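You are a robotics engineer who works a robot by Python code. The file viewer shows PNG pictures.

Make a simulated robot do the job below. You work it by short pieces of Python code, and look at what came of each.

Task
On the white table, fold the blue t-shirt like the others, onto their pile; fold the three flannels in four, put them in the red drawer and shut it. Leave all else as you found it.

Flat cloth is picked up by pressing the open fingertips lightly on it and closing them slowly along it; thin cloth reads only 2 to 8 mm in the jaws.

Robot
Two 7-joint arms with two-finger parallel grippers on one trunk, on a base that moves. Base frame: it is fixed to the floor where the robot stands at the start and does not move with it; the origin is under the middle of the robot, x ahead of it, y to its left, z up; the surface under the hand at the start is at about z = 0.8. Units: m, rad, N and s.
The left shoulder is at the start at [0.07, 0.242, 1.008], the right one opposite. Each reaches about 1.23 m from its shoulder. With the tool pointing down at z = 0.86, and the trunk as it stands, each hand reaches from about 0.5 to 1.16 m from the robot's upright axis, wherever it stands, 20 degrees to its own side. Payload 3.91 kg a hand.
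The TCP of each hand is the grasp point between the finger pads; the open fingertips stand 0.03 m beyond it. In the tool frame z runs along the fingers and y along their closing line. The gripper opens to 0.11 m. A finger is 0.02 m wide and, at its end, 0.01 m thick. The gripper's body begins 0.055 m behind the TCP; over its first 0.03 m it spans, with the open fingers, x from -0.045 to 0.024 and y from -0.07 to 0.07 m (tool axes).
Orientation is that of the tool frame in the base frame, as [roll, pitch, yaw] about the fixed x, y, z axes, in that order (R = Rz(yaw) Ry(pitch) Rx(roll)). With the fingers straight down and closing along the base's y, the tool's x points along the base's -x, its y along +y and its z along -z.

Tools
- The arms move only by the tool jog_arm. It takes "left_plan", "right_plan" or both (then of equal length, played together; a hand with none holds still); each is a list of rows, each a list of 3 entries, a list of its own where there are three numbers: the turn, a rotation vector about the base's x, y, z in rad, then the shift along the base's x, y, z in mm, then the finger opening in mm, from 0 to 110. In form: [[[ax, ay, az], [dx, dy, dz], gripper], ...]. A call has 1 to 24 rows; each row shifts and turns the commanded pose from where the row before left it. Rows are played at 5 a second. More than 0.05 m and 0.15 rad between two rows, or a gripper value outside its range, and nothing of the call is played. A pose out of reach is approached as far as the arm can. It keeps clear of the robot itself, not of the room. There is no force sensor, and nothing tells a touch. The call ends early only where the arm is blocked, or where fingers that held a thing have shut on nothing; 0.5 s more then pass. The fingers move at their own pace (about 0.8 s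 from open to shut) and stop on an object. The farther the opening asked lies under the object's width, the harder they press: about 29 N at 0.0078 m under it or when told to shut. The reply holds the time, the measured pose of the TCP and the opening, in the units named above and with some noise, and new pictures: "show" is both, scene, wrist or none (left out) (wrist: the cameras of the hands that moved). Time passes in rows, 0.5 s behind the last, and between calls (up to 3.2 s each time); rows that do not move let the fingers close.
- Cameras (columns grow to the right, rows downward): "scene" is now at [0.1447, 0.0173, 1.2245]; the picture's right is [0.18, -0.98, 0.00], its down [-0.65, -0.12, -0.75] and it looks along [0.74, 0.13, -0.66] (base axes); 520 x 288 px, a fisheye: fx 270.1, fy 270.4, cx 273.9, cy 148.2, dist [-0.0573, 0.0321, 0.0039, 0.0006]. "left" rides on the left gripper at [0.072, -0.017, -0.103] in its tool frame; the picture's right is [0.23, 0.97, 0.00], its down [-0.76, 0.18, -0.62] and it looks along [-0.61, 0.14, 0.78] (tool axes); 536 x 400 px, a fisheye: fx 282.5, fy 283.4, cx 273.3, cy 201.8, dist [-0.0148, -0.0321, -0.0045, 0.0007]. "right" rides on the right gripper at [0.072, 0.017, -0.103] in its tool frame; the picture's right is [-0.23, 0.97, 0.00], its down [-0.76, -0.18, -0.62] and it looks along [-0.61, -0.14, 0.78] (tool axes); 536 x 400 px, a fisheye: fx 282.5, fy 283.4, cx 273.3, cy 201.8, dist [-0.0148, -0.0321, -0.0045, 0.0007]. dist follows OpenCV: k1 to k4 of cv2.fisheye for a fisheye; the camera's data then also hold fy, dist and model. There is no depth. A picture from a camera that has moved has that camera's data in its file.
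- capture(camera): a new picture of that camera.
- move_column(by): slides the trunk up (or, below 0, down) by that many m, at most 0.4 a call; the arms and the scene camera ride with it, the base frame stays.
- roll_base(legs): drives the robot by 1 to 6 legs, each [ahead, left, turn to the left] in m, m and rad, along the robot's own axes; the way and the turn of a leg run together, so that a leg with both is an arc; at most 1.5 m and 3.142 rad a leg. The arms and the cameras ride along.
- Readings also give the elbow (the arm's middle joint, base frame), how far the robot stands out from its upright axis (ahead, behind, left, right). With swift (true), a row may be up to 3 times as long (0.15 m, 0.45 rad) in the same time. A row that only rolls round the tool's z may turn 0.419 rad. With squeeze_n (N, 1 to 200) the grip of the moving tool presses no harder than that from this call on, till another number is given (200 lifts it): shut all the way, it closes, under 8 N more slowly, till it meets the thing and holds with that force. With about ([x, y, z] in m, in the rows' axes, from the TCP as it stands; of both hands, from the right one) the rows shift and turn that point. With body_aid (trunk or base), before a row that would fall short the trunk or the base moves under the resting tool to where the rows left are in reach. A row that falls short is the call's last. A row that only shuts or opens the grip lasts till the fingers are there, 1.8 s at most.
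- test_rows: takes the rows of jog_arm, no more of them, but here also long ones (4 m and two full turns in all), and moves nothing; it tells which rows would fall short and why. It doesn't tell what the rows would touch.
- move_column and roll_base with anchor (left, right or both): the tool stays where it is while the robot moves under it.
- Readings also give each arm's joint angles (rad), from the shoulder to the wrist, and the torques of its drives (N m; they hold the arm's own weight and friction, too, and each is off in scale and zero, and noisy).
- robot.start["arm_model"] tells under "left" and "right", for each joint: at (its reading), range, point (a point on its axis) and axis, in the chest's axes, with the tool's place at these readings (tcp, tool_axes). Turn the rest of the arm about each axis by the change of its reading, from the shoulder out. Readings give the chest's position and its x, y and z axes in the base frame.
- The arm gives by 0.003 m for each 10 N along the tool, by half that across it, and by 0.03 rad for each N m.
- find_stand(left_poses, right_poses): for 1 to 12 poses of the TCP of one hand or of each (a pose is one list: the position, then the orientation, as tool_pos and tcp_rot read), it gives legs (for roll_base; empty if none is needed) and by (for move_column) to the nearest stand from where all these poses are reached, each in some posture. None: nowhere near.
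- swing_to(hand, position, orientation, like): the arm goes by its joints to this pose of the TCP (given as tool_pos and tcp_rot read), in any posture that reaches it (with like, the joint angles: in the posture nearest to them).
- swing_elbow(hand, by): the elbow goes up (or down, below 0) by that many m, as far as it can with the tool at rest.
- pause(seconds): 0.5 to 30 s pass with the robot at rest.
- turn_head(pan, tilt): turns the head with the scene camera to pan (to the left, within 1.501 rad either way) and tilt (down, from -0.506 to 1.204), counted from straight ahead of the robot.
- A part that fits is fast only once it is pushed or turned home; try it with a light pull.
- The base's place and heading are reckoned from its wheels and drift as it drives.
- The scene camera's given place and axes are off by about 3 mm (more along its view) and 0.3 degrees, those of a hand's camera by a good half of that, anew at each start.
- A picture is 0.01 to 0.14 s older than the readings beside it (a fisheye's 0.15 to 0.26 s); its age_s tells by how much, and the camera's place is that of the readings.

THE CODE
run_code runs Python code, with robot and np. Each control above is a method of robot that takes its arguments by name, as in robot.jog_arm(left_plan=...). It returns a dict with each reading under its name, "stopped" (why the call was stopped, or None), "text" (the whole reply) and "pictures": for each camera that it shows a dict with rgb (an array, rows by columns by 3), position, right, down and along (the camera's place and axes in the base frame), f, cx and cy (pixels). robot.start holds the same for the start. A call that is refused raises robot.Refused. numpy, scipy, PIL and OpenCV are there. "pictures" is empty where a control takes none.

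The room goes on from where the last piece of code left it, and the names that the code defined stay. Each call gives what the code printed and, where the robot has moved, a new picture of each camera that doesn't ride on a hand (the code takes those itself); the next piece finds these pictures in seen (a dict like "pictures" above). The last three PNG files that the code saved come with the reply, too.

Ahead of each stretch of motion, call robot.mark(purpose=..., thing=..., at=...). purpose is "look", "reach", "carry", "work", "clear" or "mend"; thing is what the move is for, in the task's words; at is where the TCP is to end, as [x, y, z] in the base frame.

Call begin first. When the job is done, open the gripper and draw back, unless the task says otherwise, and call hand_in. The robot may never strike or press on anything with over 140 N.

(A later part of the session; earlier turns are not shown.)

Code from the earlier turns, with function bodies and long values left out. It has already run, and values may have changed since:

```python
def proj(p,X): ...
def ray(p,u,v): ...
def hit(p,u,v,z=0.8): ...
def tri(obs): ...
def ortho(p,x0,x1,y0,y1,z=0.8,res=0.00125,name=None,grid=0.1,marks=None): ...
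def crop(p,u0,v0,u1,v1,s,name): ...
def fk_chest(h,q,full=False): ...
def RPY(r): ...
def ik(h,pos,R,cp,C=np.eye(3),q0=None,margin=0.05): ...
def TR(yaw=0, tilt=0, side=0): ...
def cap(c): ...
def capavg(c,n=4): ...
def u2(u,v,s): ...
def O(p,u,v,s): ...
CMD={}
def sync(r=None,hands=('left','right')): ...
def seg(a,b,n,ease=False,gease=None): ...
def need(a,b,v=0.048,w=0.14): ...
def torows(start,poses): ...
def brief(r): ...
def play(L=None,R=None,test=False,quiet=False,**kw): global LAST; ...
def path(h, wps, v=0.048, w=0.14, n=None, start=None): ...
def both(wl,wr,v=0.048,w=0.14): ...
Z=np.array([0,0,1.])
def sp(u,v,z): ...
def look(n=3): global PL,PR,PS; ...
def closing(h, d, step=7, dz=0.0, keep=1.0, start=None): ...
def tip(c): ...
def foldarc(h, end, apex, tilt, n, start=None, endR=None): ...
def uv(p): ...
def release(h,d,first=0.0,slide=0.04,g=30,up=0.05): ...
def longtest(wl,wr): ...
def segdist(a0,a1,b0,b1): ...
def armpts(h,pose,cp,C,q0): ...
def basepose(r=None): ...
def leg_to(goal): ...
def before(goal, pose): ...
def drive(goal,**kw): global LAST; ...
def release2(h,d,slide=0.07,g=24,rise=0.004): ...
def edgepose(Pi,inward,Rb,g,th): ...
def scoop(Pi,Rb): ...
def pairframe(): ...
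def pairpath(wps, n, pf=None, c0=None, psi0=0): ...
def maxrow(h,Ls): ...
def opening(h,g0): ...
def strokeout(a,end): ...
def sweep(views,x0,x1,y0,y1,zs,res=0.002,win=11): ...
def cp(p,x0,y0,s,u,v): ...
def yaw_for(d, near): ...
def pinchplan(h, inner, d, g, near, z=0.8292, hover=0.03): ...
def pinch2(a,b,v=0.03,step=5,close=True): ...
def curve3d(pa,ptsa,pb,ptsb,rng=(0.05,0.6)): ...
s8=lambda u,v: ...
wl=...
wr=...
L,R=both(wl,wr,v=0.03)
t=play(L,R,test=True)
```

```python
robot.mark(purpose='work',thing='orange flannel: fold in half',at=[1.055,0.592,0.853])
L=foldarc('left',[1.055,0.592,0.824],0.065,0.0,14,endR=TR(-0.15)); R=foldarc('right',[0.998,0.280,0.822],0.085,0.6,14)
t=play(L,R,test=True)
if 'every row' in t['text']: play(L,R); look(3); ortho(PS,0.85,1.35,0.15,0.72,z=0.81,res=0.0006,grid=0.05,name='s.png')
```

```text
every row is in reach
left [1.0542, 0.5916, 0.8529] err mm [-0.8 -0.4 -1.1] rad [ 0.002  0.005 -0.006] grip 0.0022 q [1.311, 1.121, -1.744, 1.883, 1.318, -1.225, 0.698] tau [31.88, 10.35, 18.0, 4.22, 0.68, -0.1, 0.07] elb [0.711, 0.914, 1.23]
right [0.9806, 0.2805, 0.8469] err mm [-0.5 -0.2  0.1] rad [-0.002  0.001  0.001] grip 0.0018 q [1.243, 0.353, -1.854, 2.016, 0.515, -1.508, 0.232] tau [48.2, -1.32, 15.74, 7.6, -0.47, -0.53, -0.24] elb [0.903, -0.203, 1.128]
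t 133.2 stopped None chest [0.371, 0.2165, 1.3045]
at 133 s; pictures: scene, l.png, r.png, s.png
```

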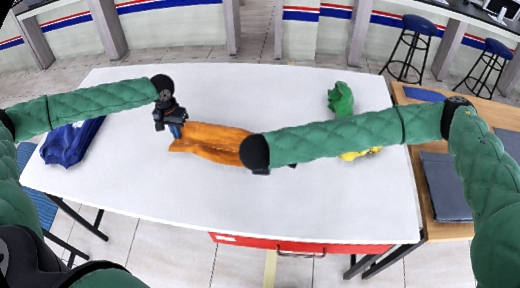

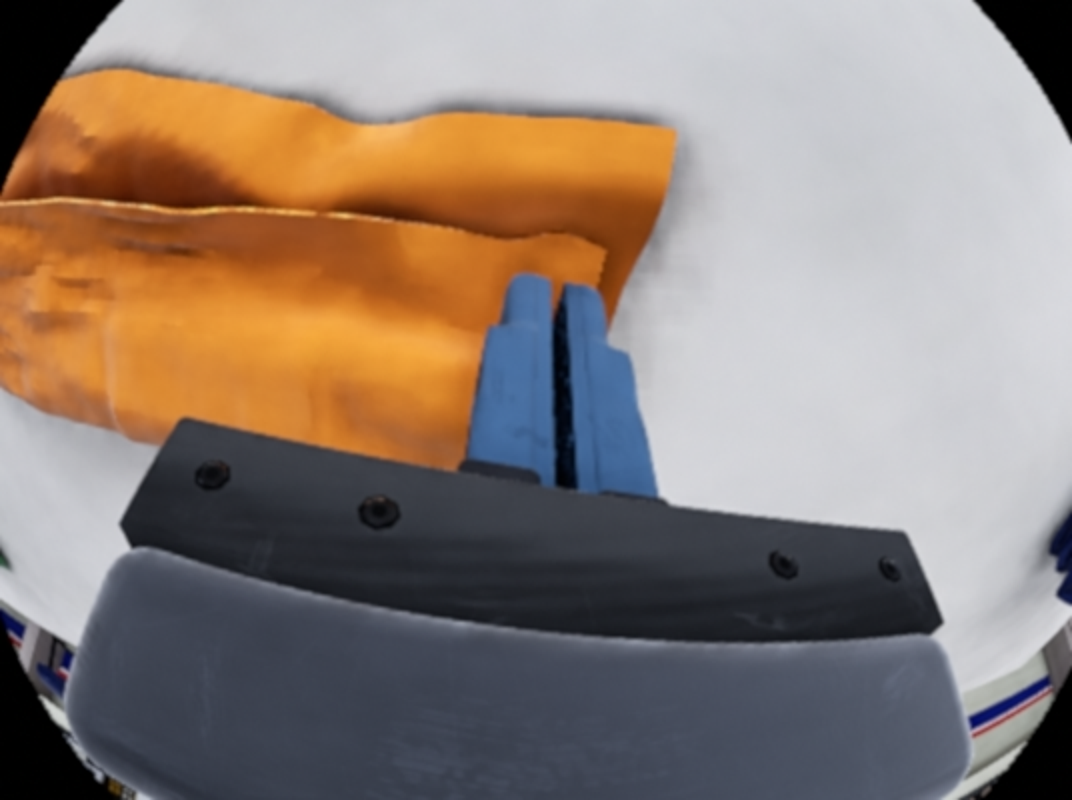

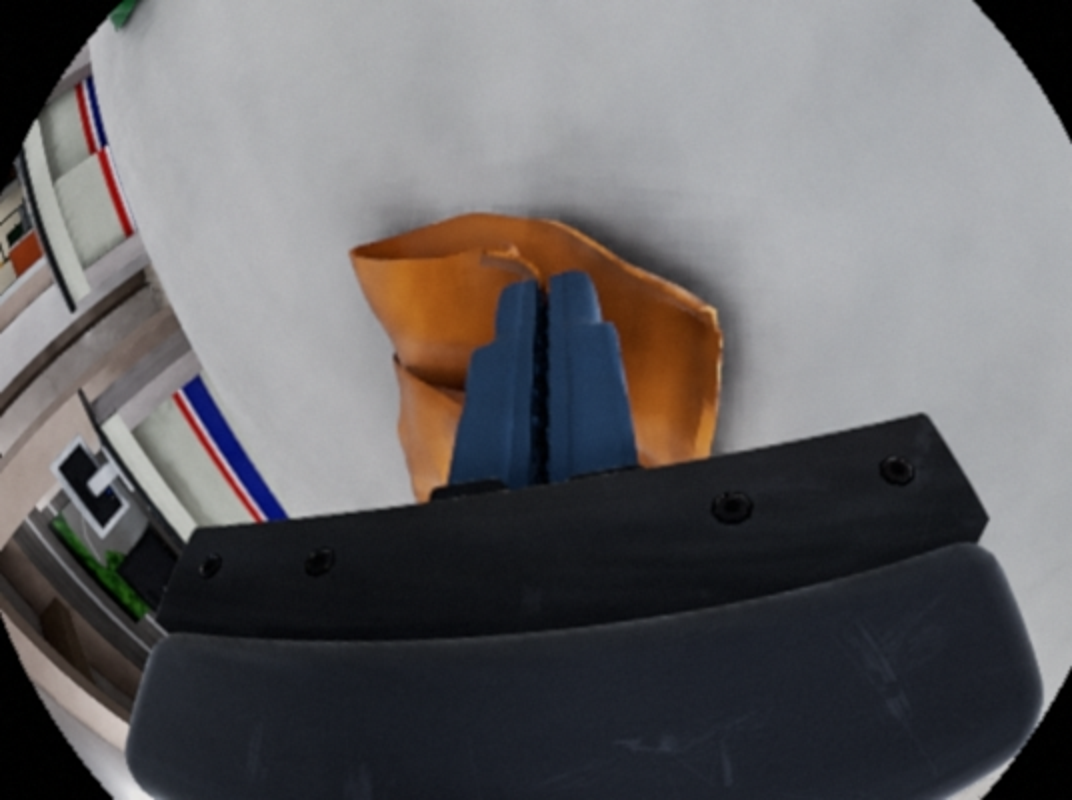

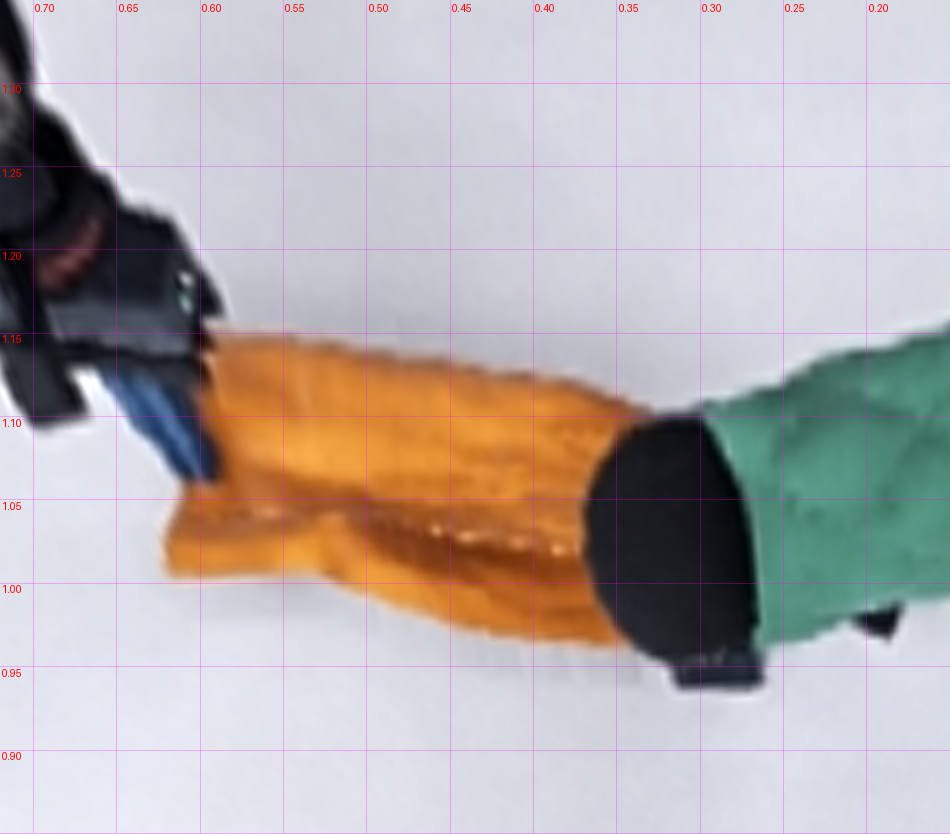

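```python
print('lowL',hit(PL,*u2(677,130,2),0.806),'A',hit(PL,*u2(607,252,2),0.82))
for u,v in [(440,112),(350,122),(125,70)]: print('low edge',hit(PL,*u2(u,v,2),0.806).round(3))
for u,v in [(440,230),(320,214),(125,205)]: print('top edge',hit(PL,*u2(u,v,2),0.825).round(3))
print('lowR',hit(PR,*u2(717,310,2),0.81),hit(PR,*u2(712,450,2),0.81),'side',hit(PR,*u2(555,222,2),0.806),'fold',hit(PR,*u2(350,253,2),0.812),'B',hit(PR,*u2(505,248,2),0.82))
print(tip(CMD['left']),tip(CMD['right']))
crop(PR,165,95,375,255,6,'r.png')
```

```text
lowL [1.00427507 0.62221062 0.806     ] A [1.03679895 0.60553877 0.82      ]
low edge [1.004 0.559 0.806]
low edge [1.006 0.534 0.806]
low edge [0.975 0.452 0.806]
top edge [1.031 0.563 0.825]
top edge [1.027 0.531 0.825]
top edge [1.019 0.464 0.825]
lowR [0.95432777 0.2795     0.81      ] [0.95805532 0.32753532 0.81      ] side [1.00085061 0.25981834 0.806     ] fold [1.09748105 0.26828358 0.812     ] B [1.00843407 0.26165764 0.82      ]
[1.055 0.592 0.824] [0.998 0.28  0.822]
at 133 s; pictures: r.png
```

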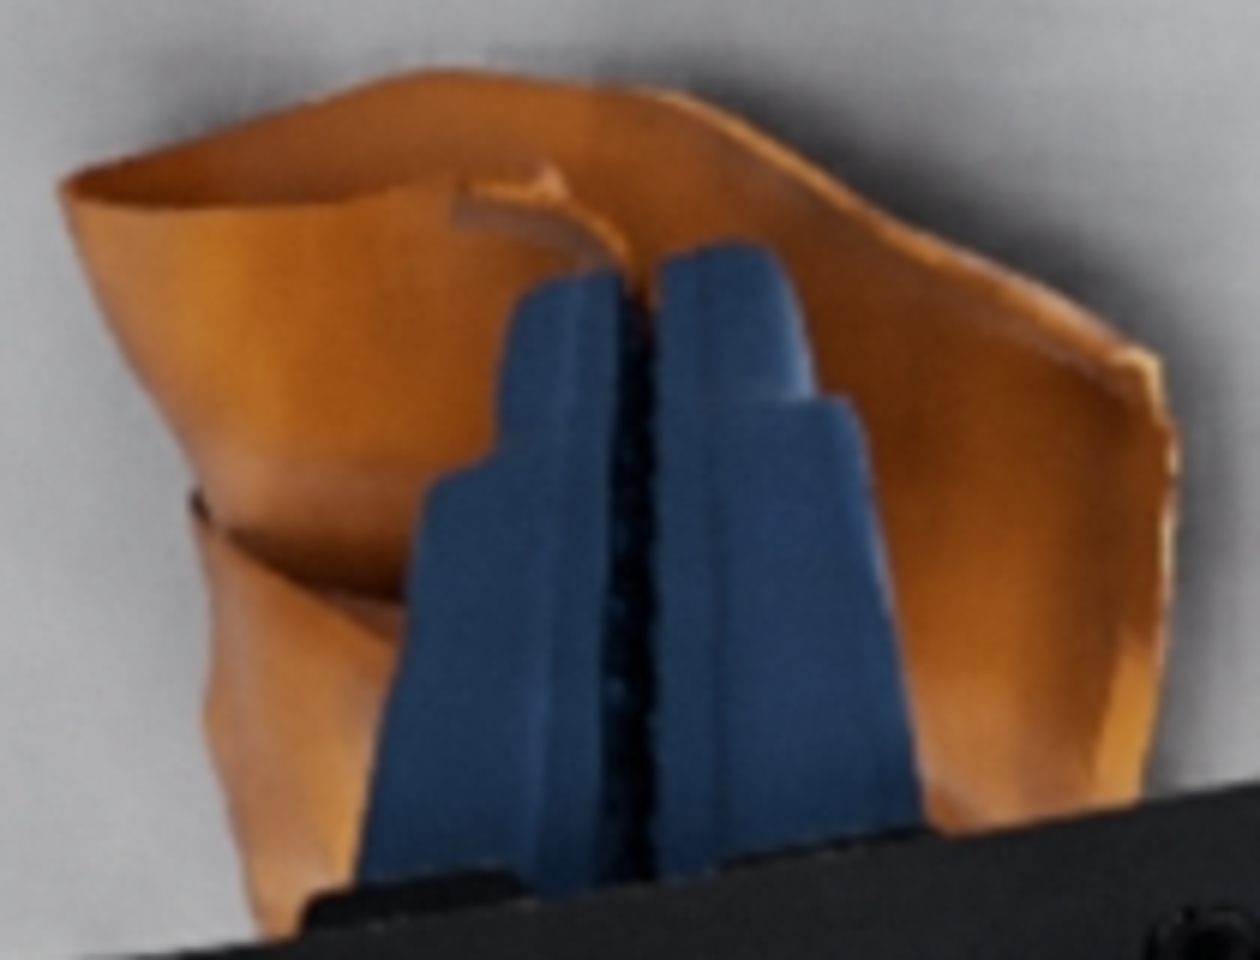

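```python
L=foldarc('left',tip(CMD['left'])+[-0.032,0.008,-0.002],0.02,0.0,6); R=foldarc('right',tip(CMD['right'])+[-0.040,0.008,0.002],0.025,0.0,6)
play(L,R); look(3)
```

```text
left [1.0224, 0.6002, 0.8518] err mm [-0.6  0.2 -0.2] rad [ 0.     0.003 -0.002] grip 0.0022 q [1.304, 1.171, -1.759, 1.946, 1.295, -1.21, 0.721] tau [29.55, 11.3, 17.38, 4.46, 0.53, -0.32, 0.08] elb [0.687, 0.928, 1.235]
right [0.9416, 0.2879, 0.8488] err mm [ 0.5 -0.8  0. ] rad [-0.     0.003  0.003] grip 0.0018 q [1.227, 0.335, -1.869, 2.07, 0.499, -1.567, 0.283] tau [45.7, -2.72, 14.49, 9.6, -0.34, -0.36, -0.22] elb [0.903, -0.193, 1.12]
t 135.7 stopped None chest [0.3703, 0.2168, 1.305]
at 136 s; pictures: scene, l.png, r.png, s.png
```

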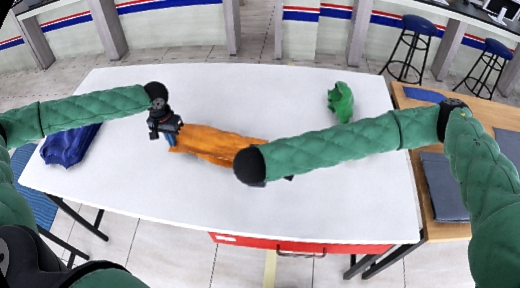

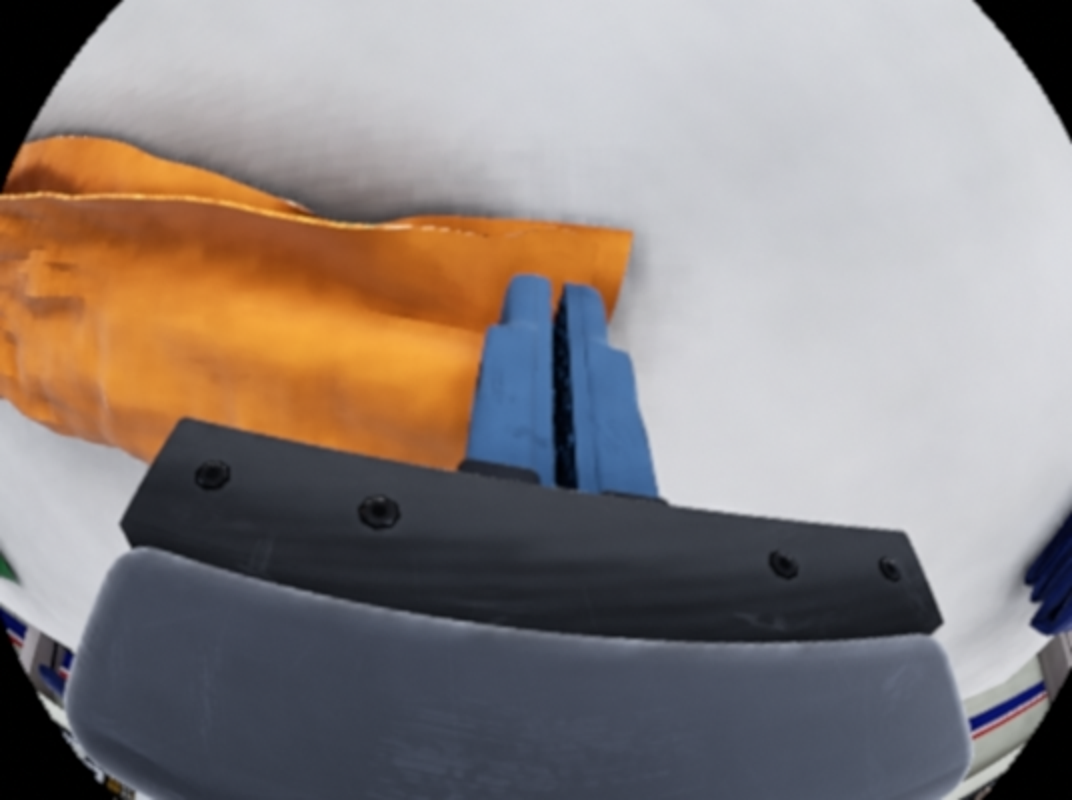

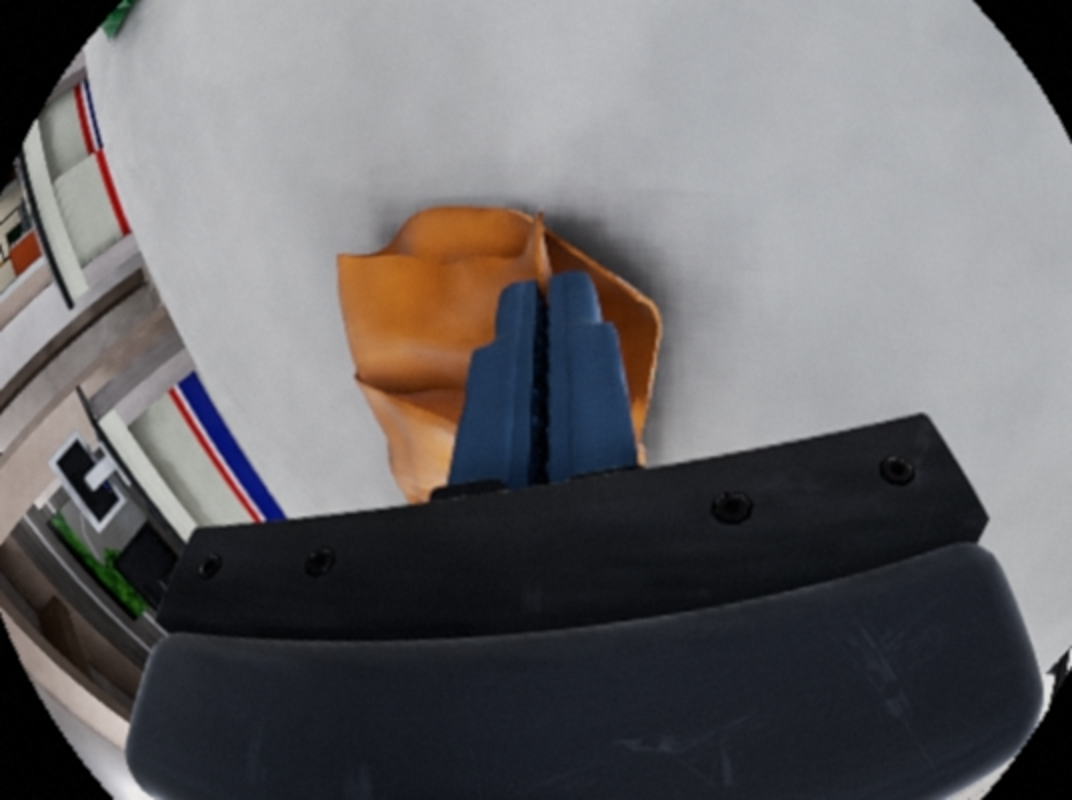

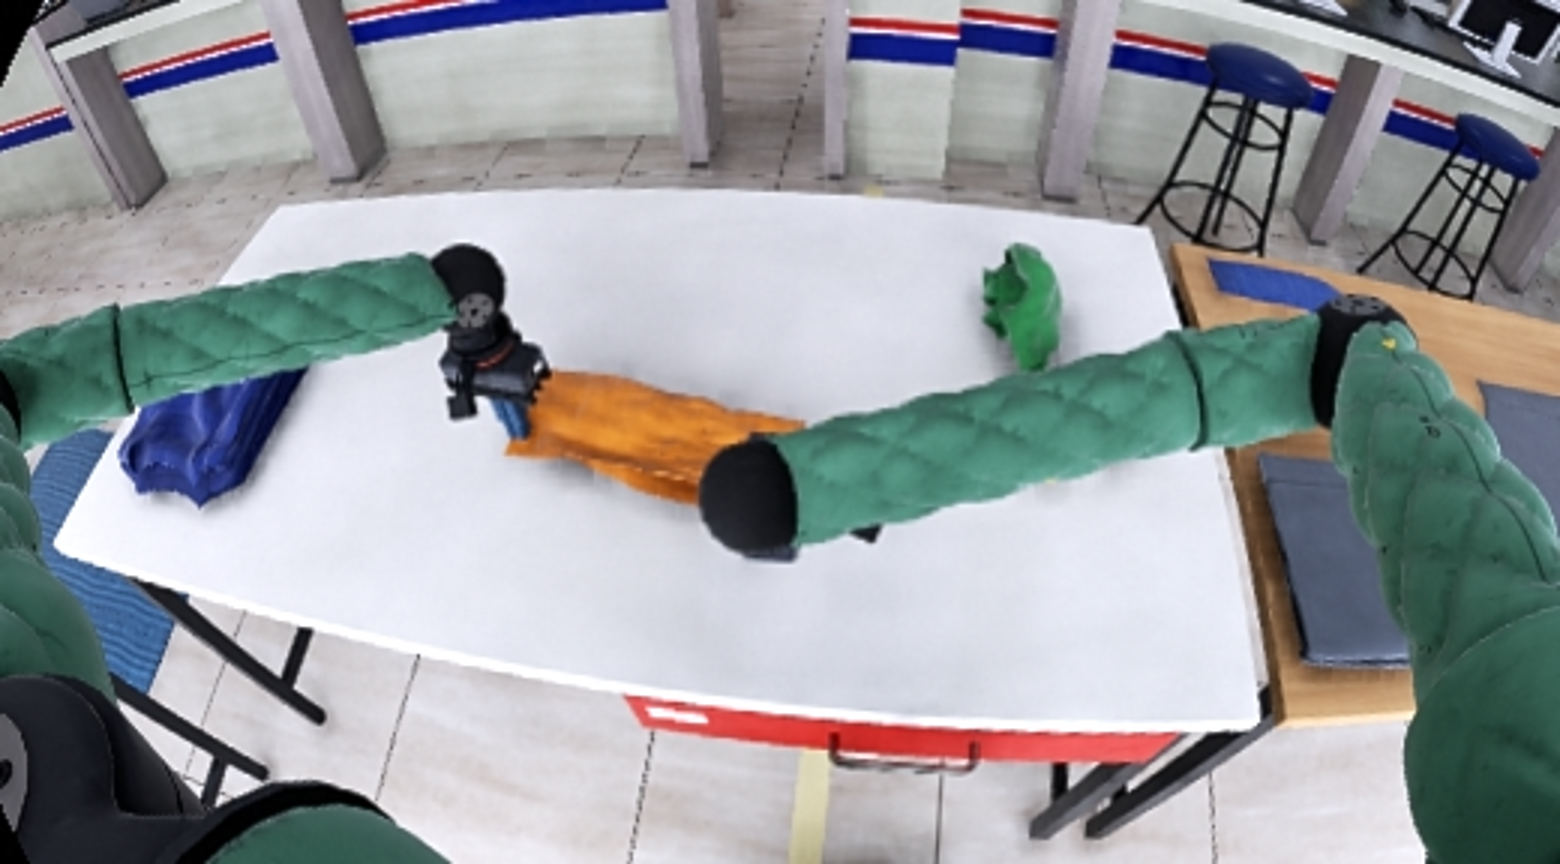

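```python
robot.mark(purpose='clear',thing='orange flannel',at=[1.07,0.60,0.92])
X1=np.array([1.,0,0]);Y1=np.array([0,1.,0])
R1=release2('right',-X1,slide=0.045,g=20)
R2=path('right',[[R1[-1][0]+[-0.005,-0.01,0.04],TR(1.57,0,-0.3),40],[[0.99,0.12,1.02],TR(1.3),50]],start=R1[-1],n=9)
a=CMD['left']
L1=[[a[0],a[1],14],[a[0]+Z*0.002,a[1],26],[a[0]+Z*0.004,a[1],26],[a[0]+Z*0.02,a[1],30]]
L2=path('left',[[a[0]+[0.01,0,0.06],a[1],40],[[1.06,0.585,0.93],TR(-0.1),50]],start=L1[-1],n=8)
print(maxrow('left',L1+L2),maxrow('right',R1+R2))
t=play(L1+L2,R1+R2,test=True)
if 'every row' in t['text']: play(L1+L2,R1+R2); look(3); ortho(PS,0.85,1.25,0.15,0.72,z=0.812,res=0.0005,grid=0.05,name='s.png')
```

```text
(np.float64(16.0), np.float64(0.014)) (np.float64(40.6), np.float64(0.109))
every row is in reach
left [1.0591, 0.5857, 0.9294] err mm [-0.9  0.7 -0.6] rad [-0.     0.003 -0.005] grip 0.0502 q [1.398, 1.15, -1.709, 1.937, 1.389, -1.319, 0.747] tau [32.27, 7.76, 18.88, 3.07, 0.71, -0.32, 0.09] elb [0.704, 0.922, 1.256]
right [0.9904, 0.1192, 1.0207] err mm [ 0.4 -0.8  0.7] rad [0.003 0.001 0.002] grip 0.0498 q [1.361, 0.693, -1.511, 2.094, 1.388, -1.58, 0.058] tau [48.62, 1.78, 17.14, 5.08, -0.09, -0.4, -0.13] elb [0.84, -0.364, 1.216]
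t 139.4 stopped None chest [0.3707, 0.2148, 1.3039]
at 139 s; pictures: scene, l.png, r.png, s.png
```

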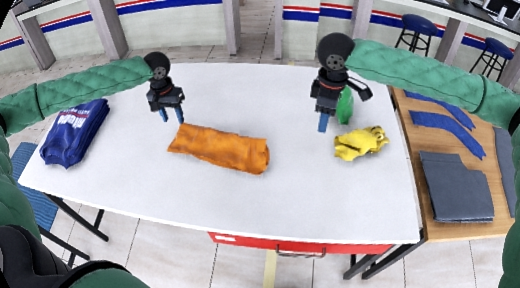

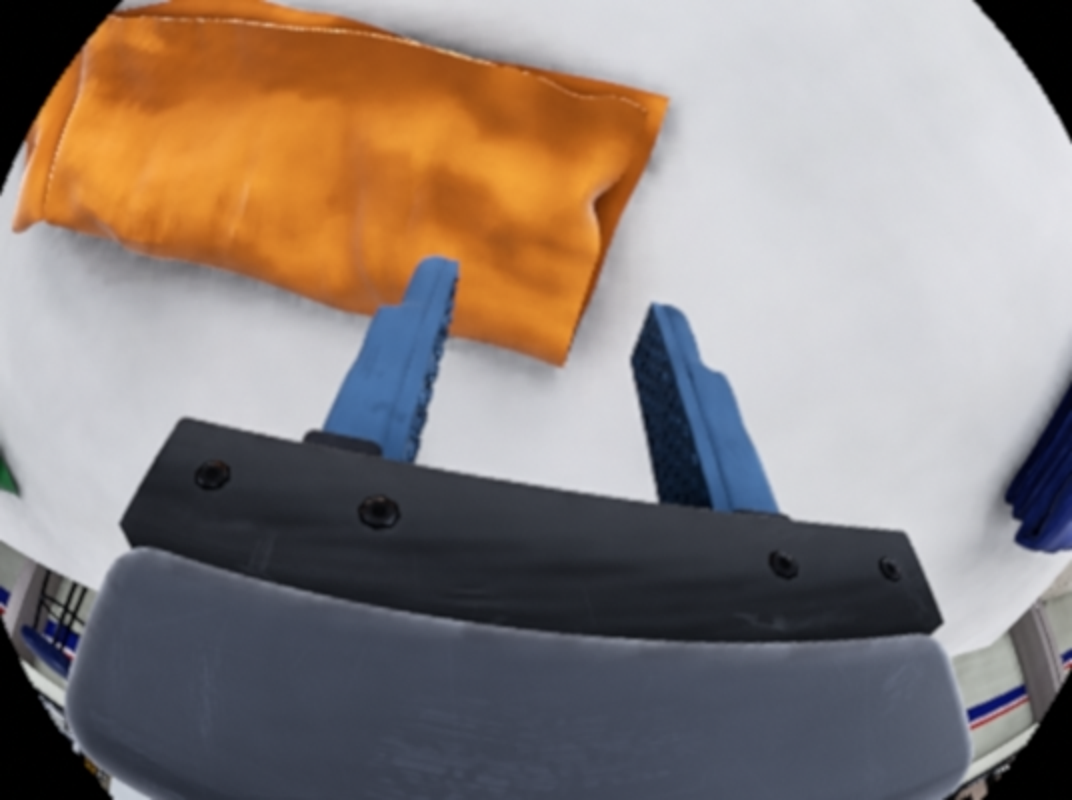

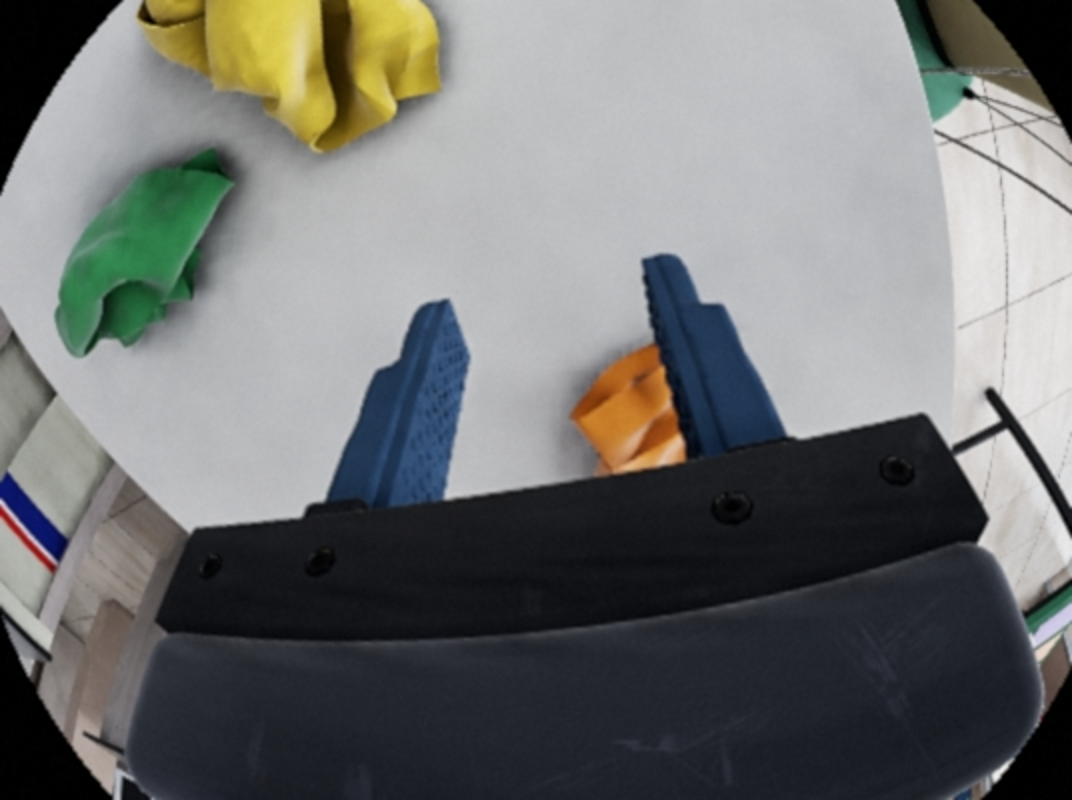

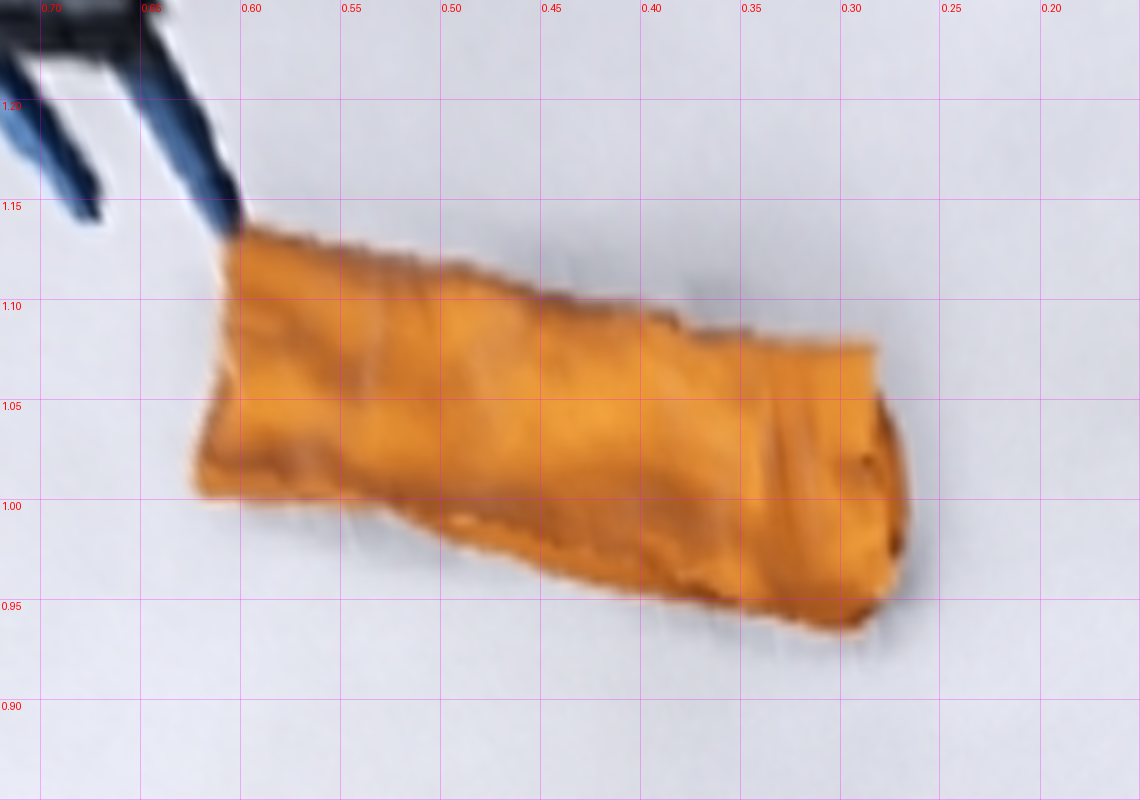

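```python
PR6,PS6=PR,PS
ortho(PL,0.92,1.16,0.24,0.66,z=0.806,res=0.0004,grid=0.02,name='l.png')
print(tri([O(PL,565,367,2),(PS,)+tuple(proj(PS,[1.138,0.603,0.812]))]))
print(tri([O(PL,670,98,2),(PS,)+tuple(proj(PS,[1.002,0.622,0.812]))]))
```

```text
(array([1.13608833, 0.60276444, 0.8126684 ]), [array([-0.6,  0.9]), array([-0.1,  0.3])])
(array([1.00624357, 0.62646764, 0.80563916]), [array([-1. ,  0.3]), array([-0.2,  0.1])])
at 139 s; pictures: l.png
```

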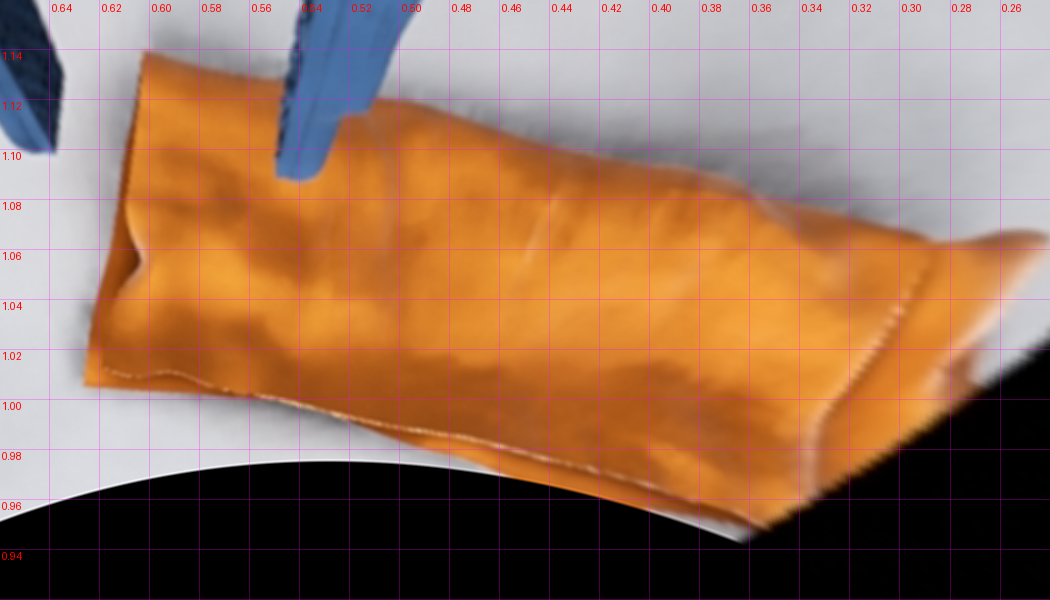

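```python
dO=np.array([-0.178,-0.984,0])
a=pinchplan('left',(1.059,0.5656),dO,40,0,z=0.8300)
robot.mark(purpose='reach',thing='orange flannel: left end',at=a[0][1][0].tolist())
L=path('left',a[0],v=0.025); L=L[:-1]+seg(L[-2],L[-1],2)
play(L+[L[-1]]+closing('left',dO,step=5,start=L[-1])); look(2)
```

```text
left [1.0595, 0.5685, 0.8319] err mm [0.1 0.9 1.9] rad [ 0.    -0.     0.004] grip 0.0062 q [1.283, 1.075, -1.747, 1.859, 1.297, -1.199, 0.709] tau [27.24, 9.71, 14.23, 4.71, 1.04, 0.07, -0.02] elb [0.729, 0.901, 1.217]
right [0.9902, 0.1196, 1.0203] err mm [ 0.2 -0.4  0.3] rad [0.003 0.001 0.002] grip 0.0498 q [1.361, 0.691, -1.513, 2.093, 1.386, -1.578, 0.059] tau [48.51, 2.5, 16.91, 4.5, 0.14, -0.36, -0.23] elb [0.84, -0.363, 1.216]
t 142.5 stopped None chest [0.3702, 0.2142, 1.3048]
at 143 s; pictures: scene, l.png, r.png, s.png
```

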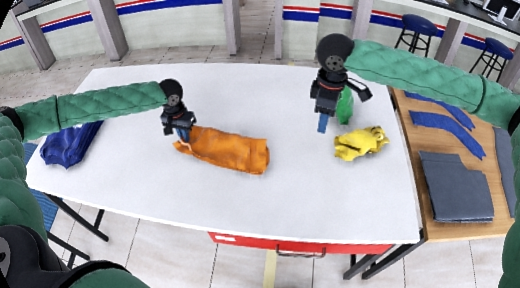

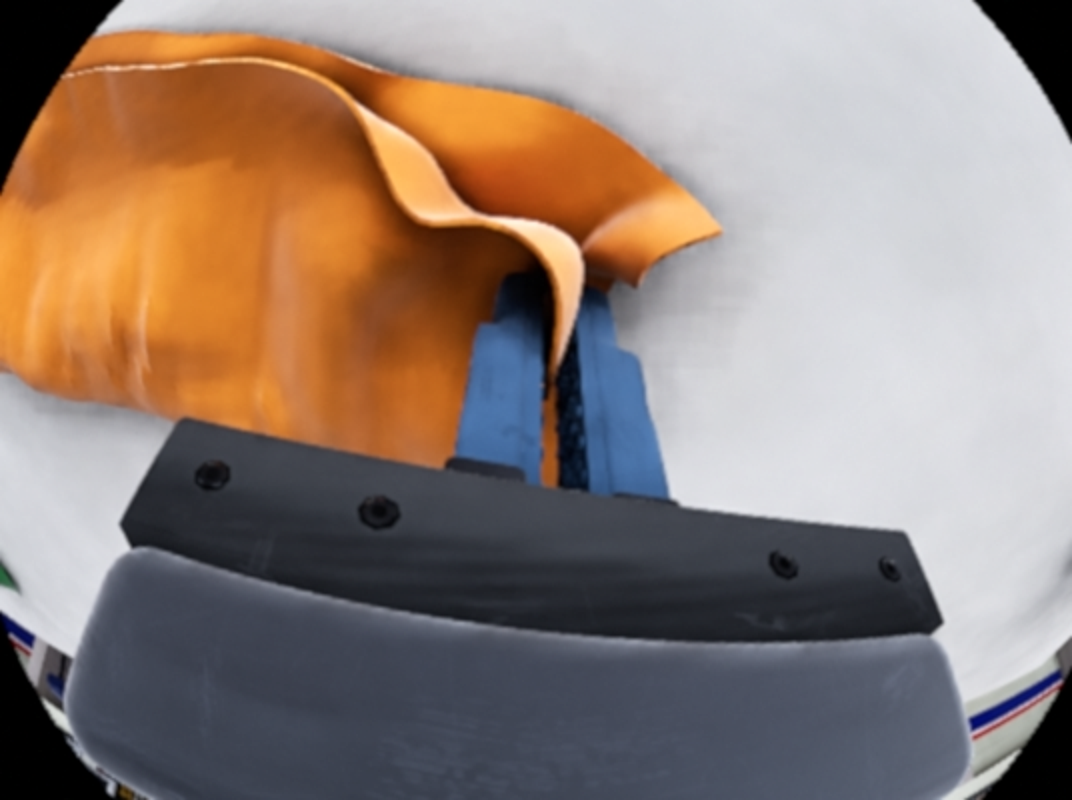

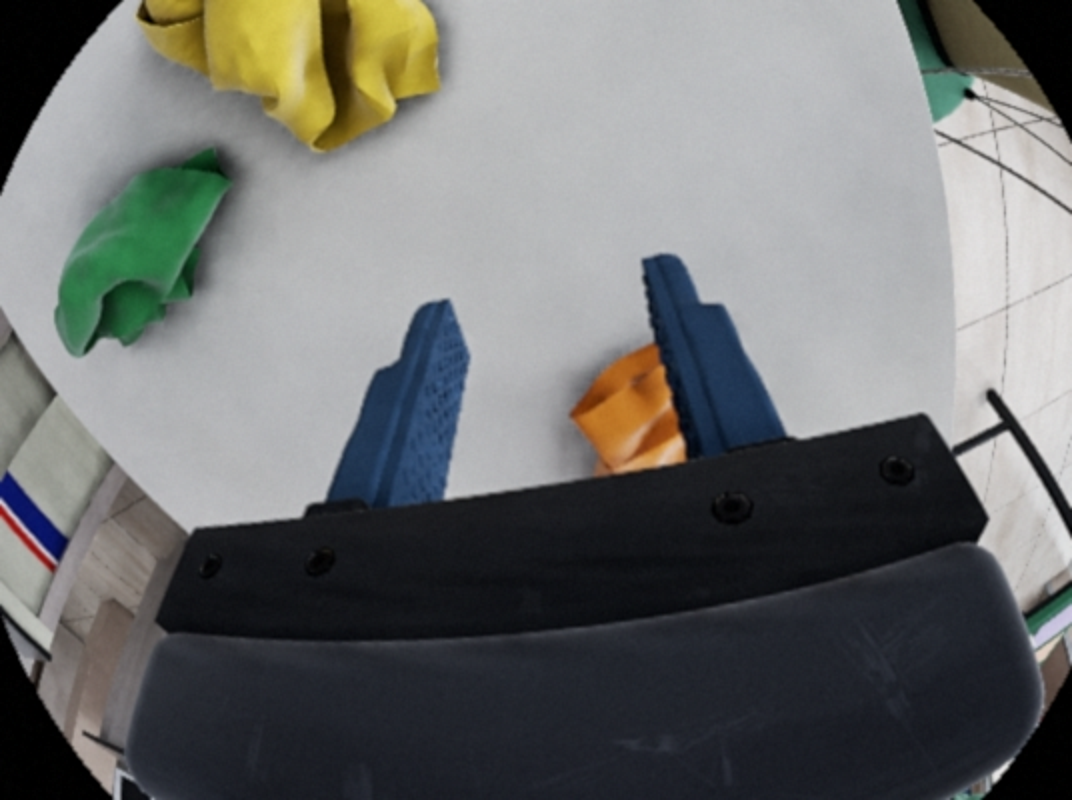

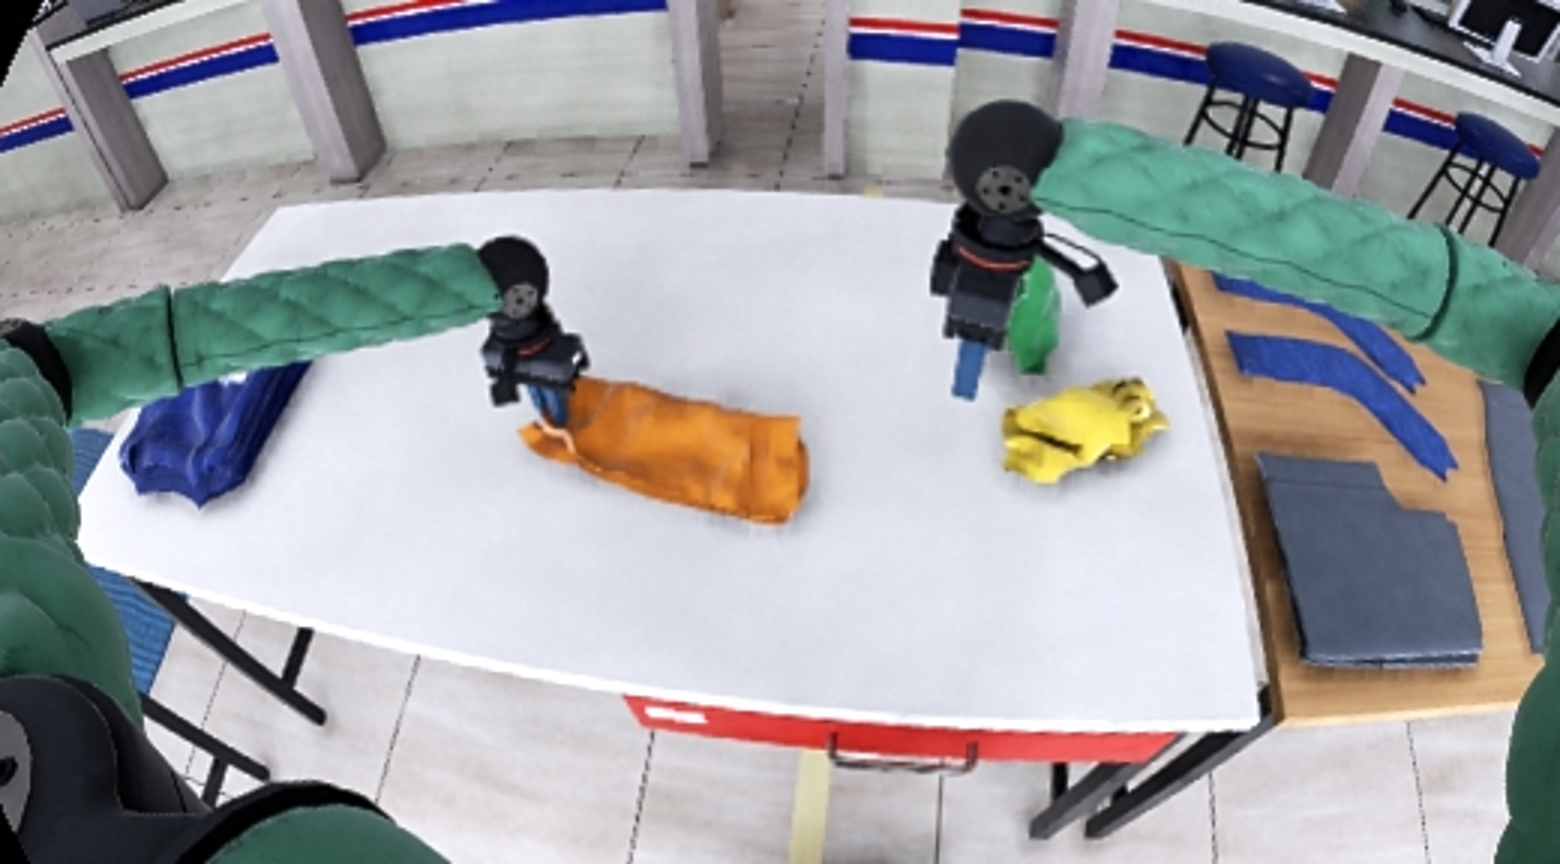

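```python
robot.mark(purpose='work',thing='orange flannel: second fold',at=[1.012,0.305,0.853])
L=foldarc('left',[1.0145,0.320,0.829],0.105,0.6,16)
R=path('right',[[[1.04,-0.09,1.0],TR(1.1),50]],n=10)
t=play(L,R,test=True)
if 'every row' in t['text']: play(L,R); look(3)
```

```text
every row is in reach
left [1.0113, 0.303, 0.8531] err mm [-0.2 -0.3 -0.7] rad [-0.001  0.003  0.001] grip 0.0024 q [1.41, 0.485, -1.958, 1.897, 1.141, -1.773, 1.37] tau [42.64, 3.06, 16.35, 4.55, 0.43, -0.74, 0.09] elb [0.931, 0.657, 1.213]
right [1.04, -0.0913, 0.9995] err mm [ 0.  -1.3 -0.5] rad [ 0.002 -0.002  0.002] grip 0.0498 q [1.332, 1.005, -1.492, 2.012, 1.393, -1.506, -0.129] tau [44.66, 4.97, 17.16, 4.15, 0.23, -0.29, -0.26] elb [0.717, -0.48, 1.232]
t 146.9 stopped None chest [0.3714, 0.2096, 1.3047]
at 147 s; pictures: scene, l.png, r.png, s.png
```

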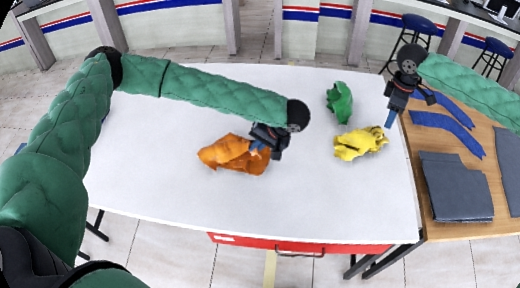

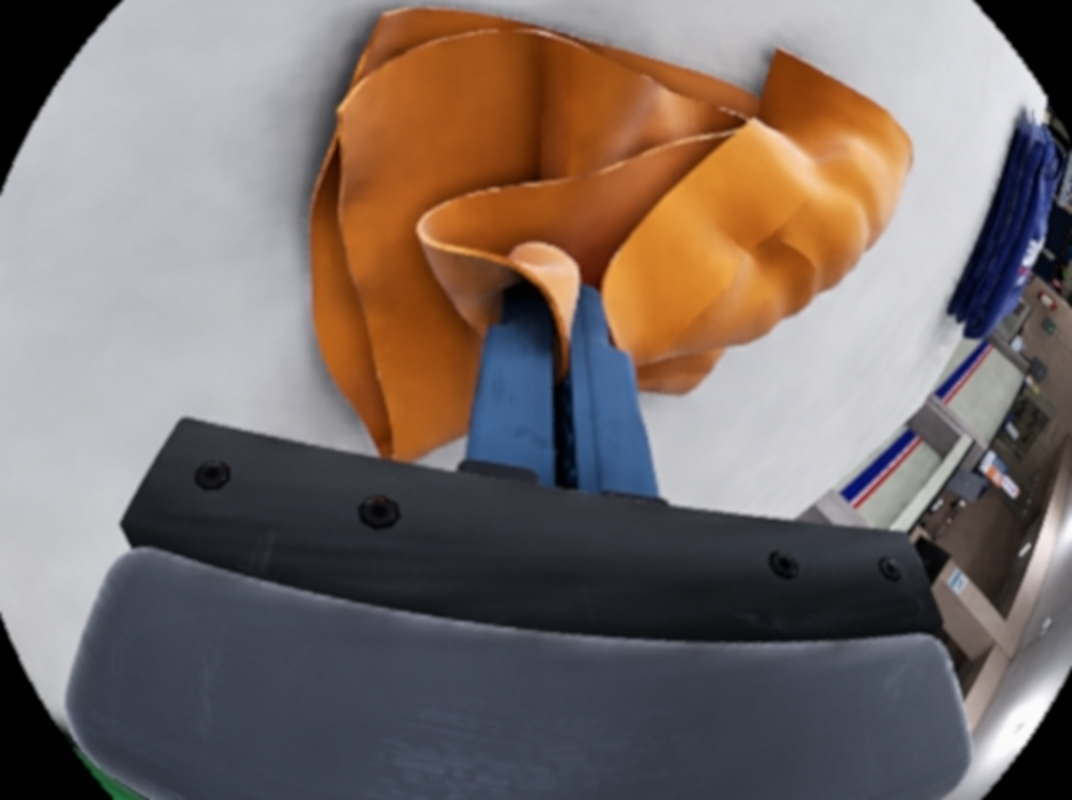

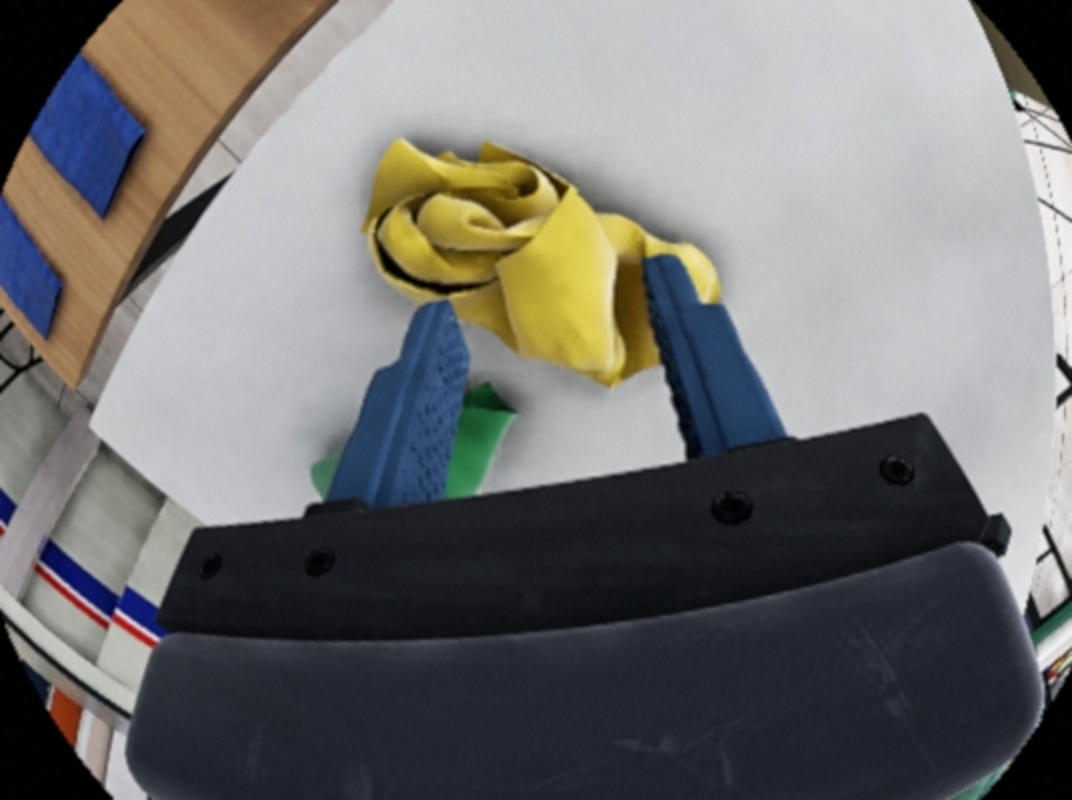

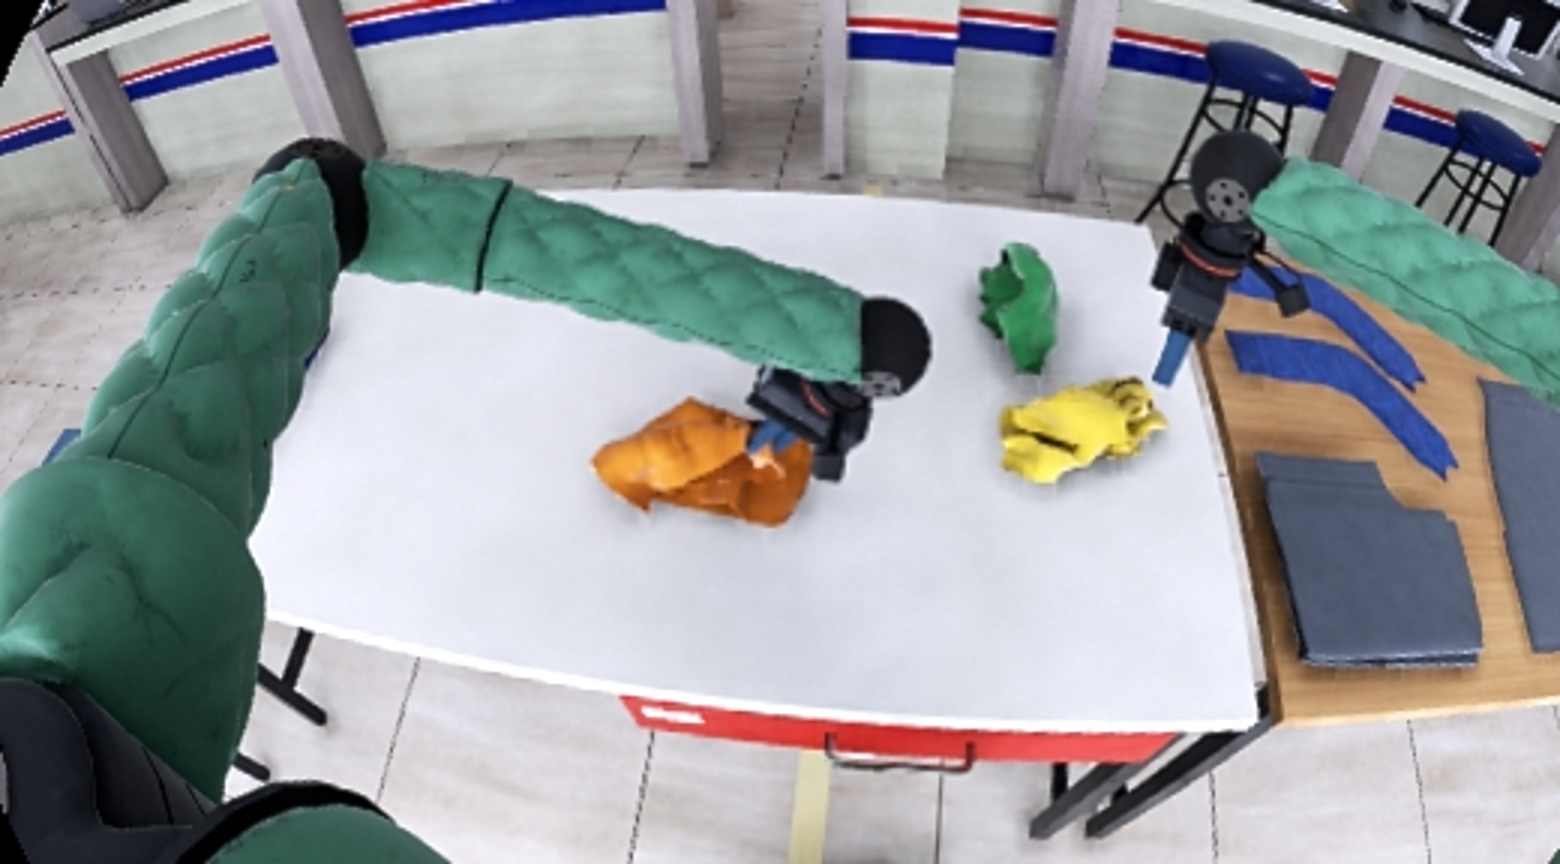

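```python
PR7,PS7=PR,PS
Cc,e=tri([O(PL,779,48,2),O(PS,646,513,3)]);print(Cc,e)
L1=release2('left',dO,slide=0.055,g=22)
L2=path('left',[[L1[-1][0]+[0,0,0.05],TR(-0.178,0,0.35),36],[[0.985,0.46,0.94],TR(-0.5),36]],start=L1[-1],n=10)
robot.mark(purpose='mend',thing='orange flannel: slipped corner',at=[float(Cc[0]),float(Cc[1]),0.83])
print(maxrow('left',L1+L2))
t=play(L1+L2,test=True)
if 'every row' in t['text']: play(L1+L2); look(3); ortho(PS,0.85,1.2,0.2,0.62,z=0.812,res=0.0004,grid=0.05,name='s.png')
```

```text
[0.94134948 0.42940415 0.8055503 ] [array([0.9, 1.4]), array([0.1, 0.4])]
(np.float64(33.1), np.float64(0.09))
every row is in reach
left [0.9847, 0.4615, 0.9389] err mm [-0.3  1.5 -1.1] rad [0.002 0.001 0.002] grip 0.0354 q [1.506, 1.037, -1.859, 2.142, 1.344, -1.302, 0.681] tau [31.99, 3.34, 16.9, 3.23, 0.69, -0.12, 0.01] elb [0.757, 0.889, 1.275]
right [1.04, -0.0894, 1.0006] err mm [0.  0.6 0.6] rad [ 0.001 -0.002  0.002] grip 0.0498 q [1.332, 1.005, -1.492, 2.009, 1.395, -1.506, -0.133] tau [42.53, 5.64, 16.45, 4.28, 0.1, -0.33, -0.26] elb [0.718, -0.48, 1.232]
t 150.7 stopped None chest [0.3696, 0.2128, 1.3044]
at 151 s; pictures: scene, l.png, r.png, s.png
```

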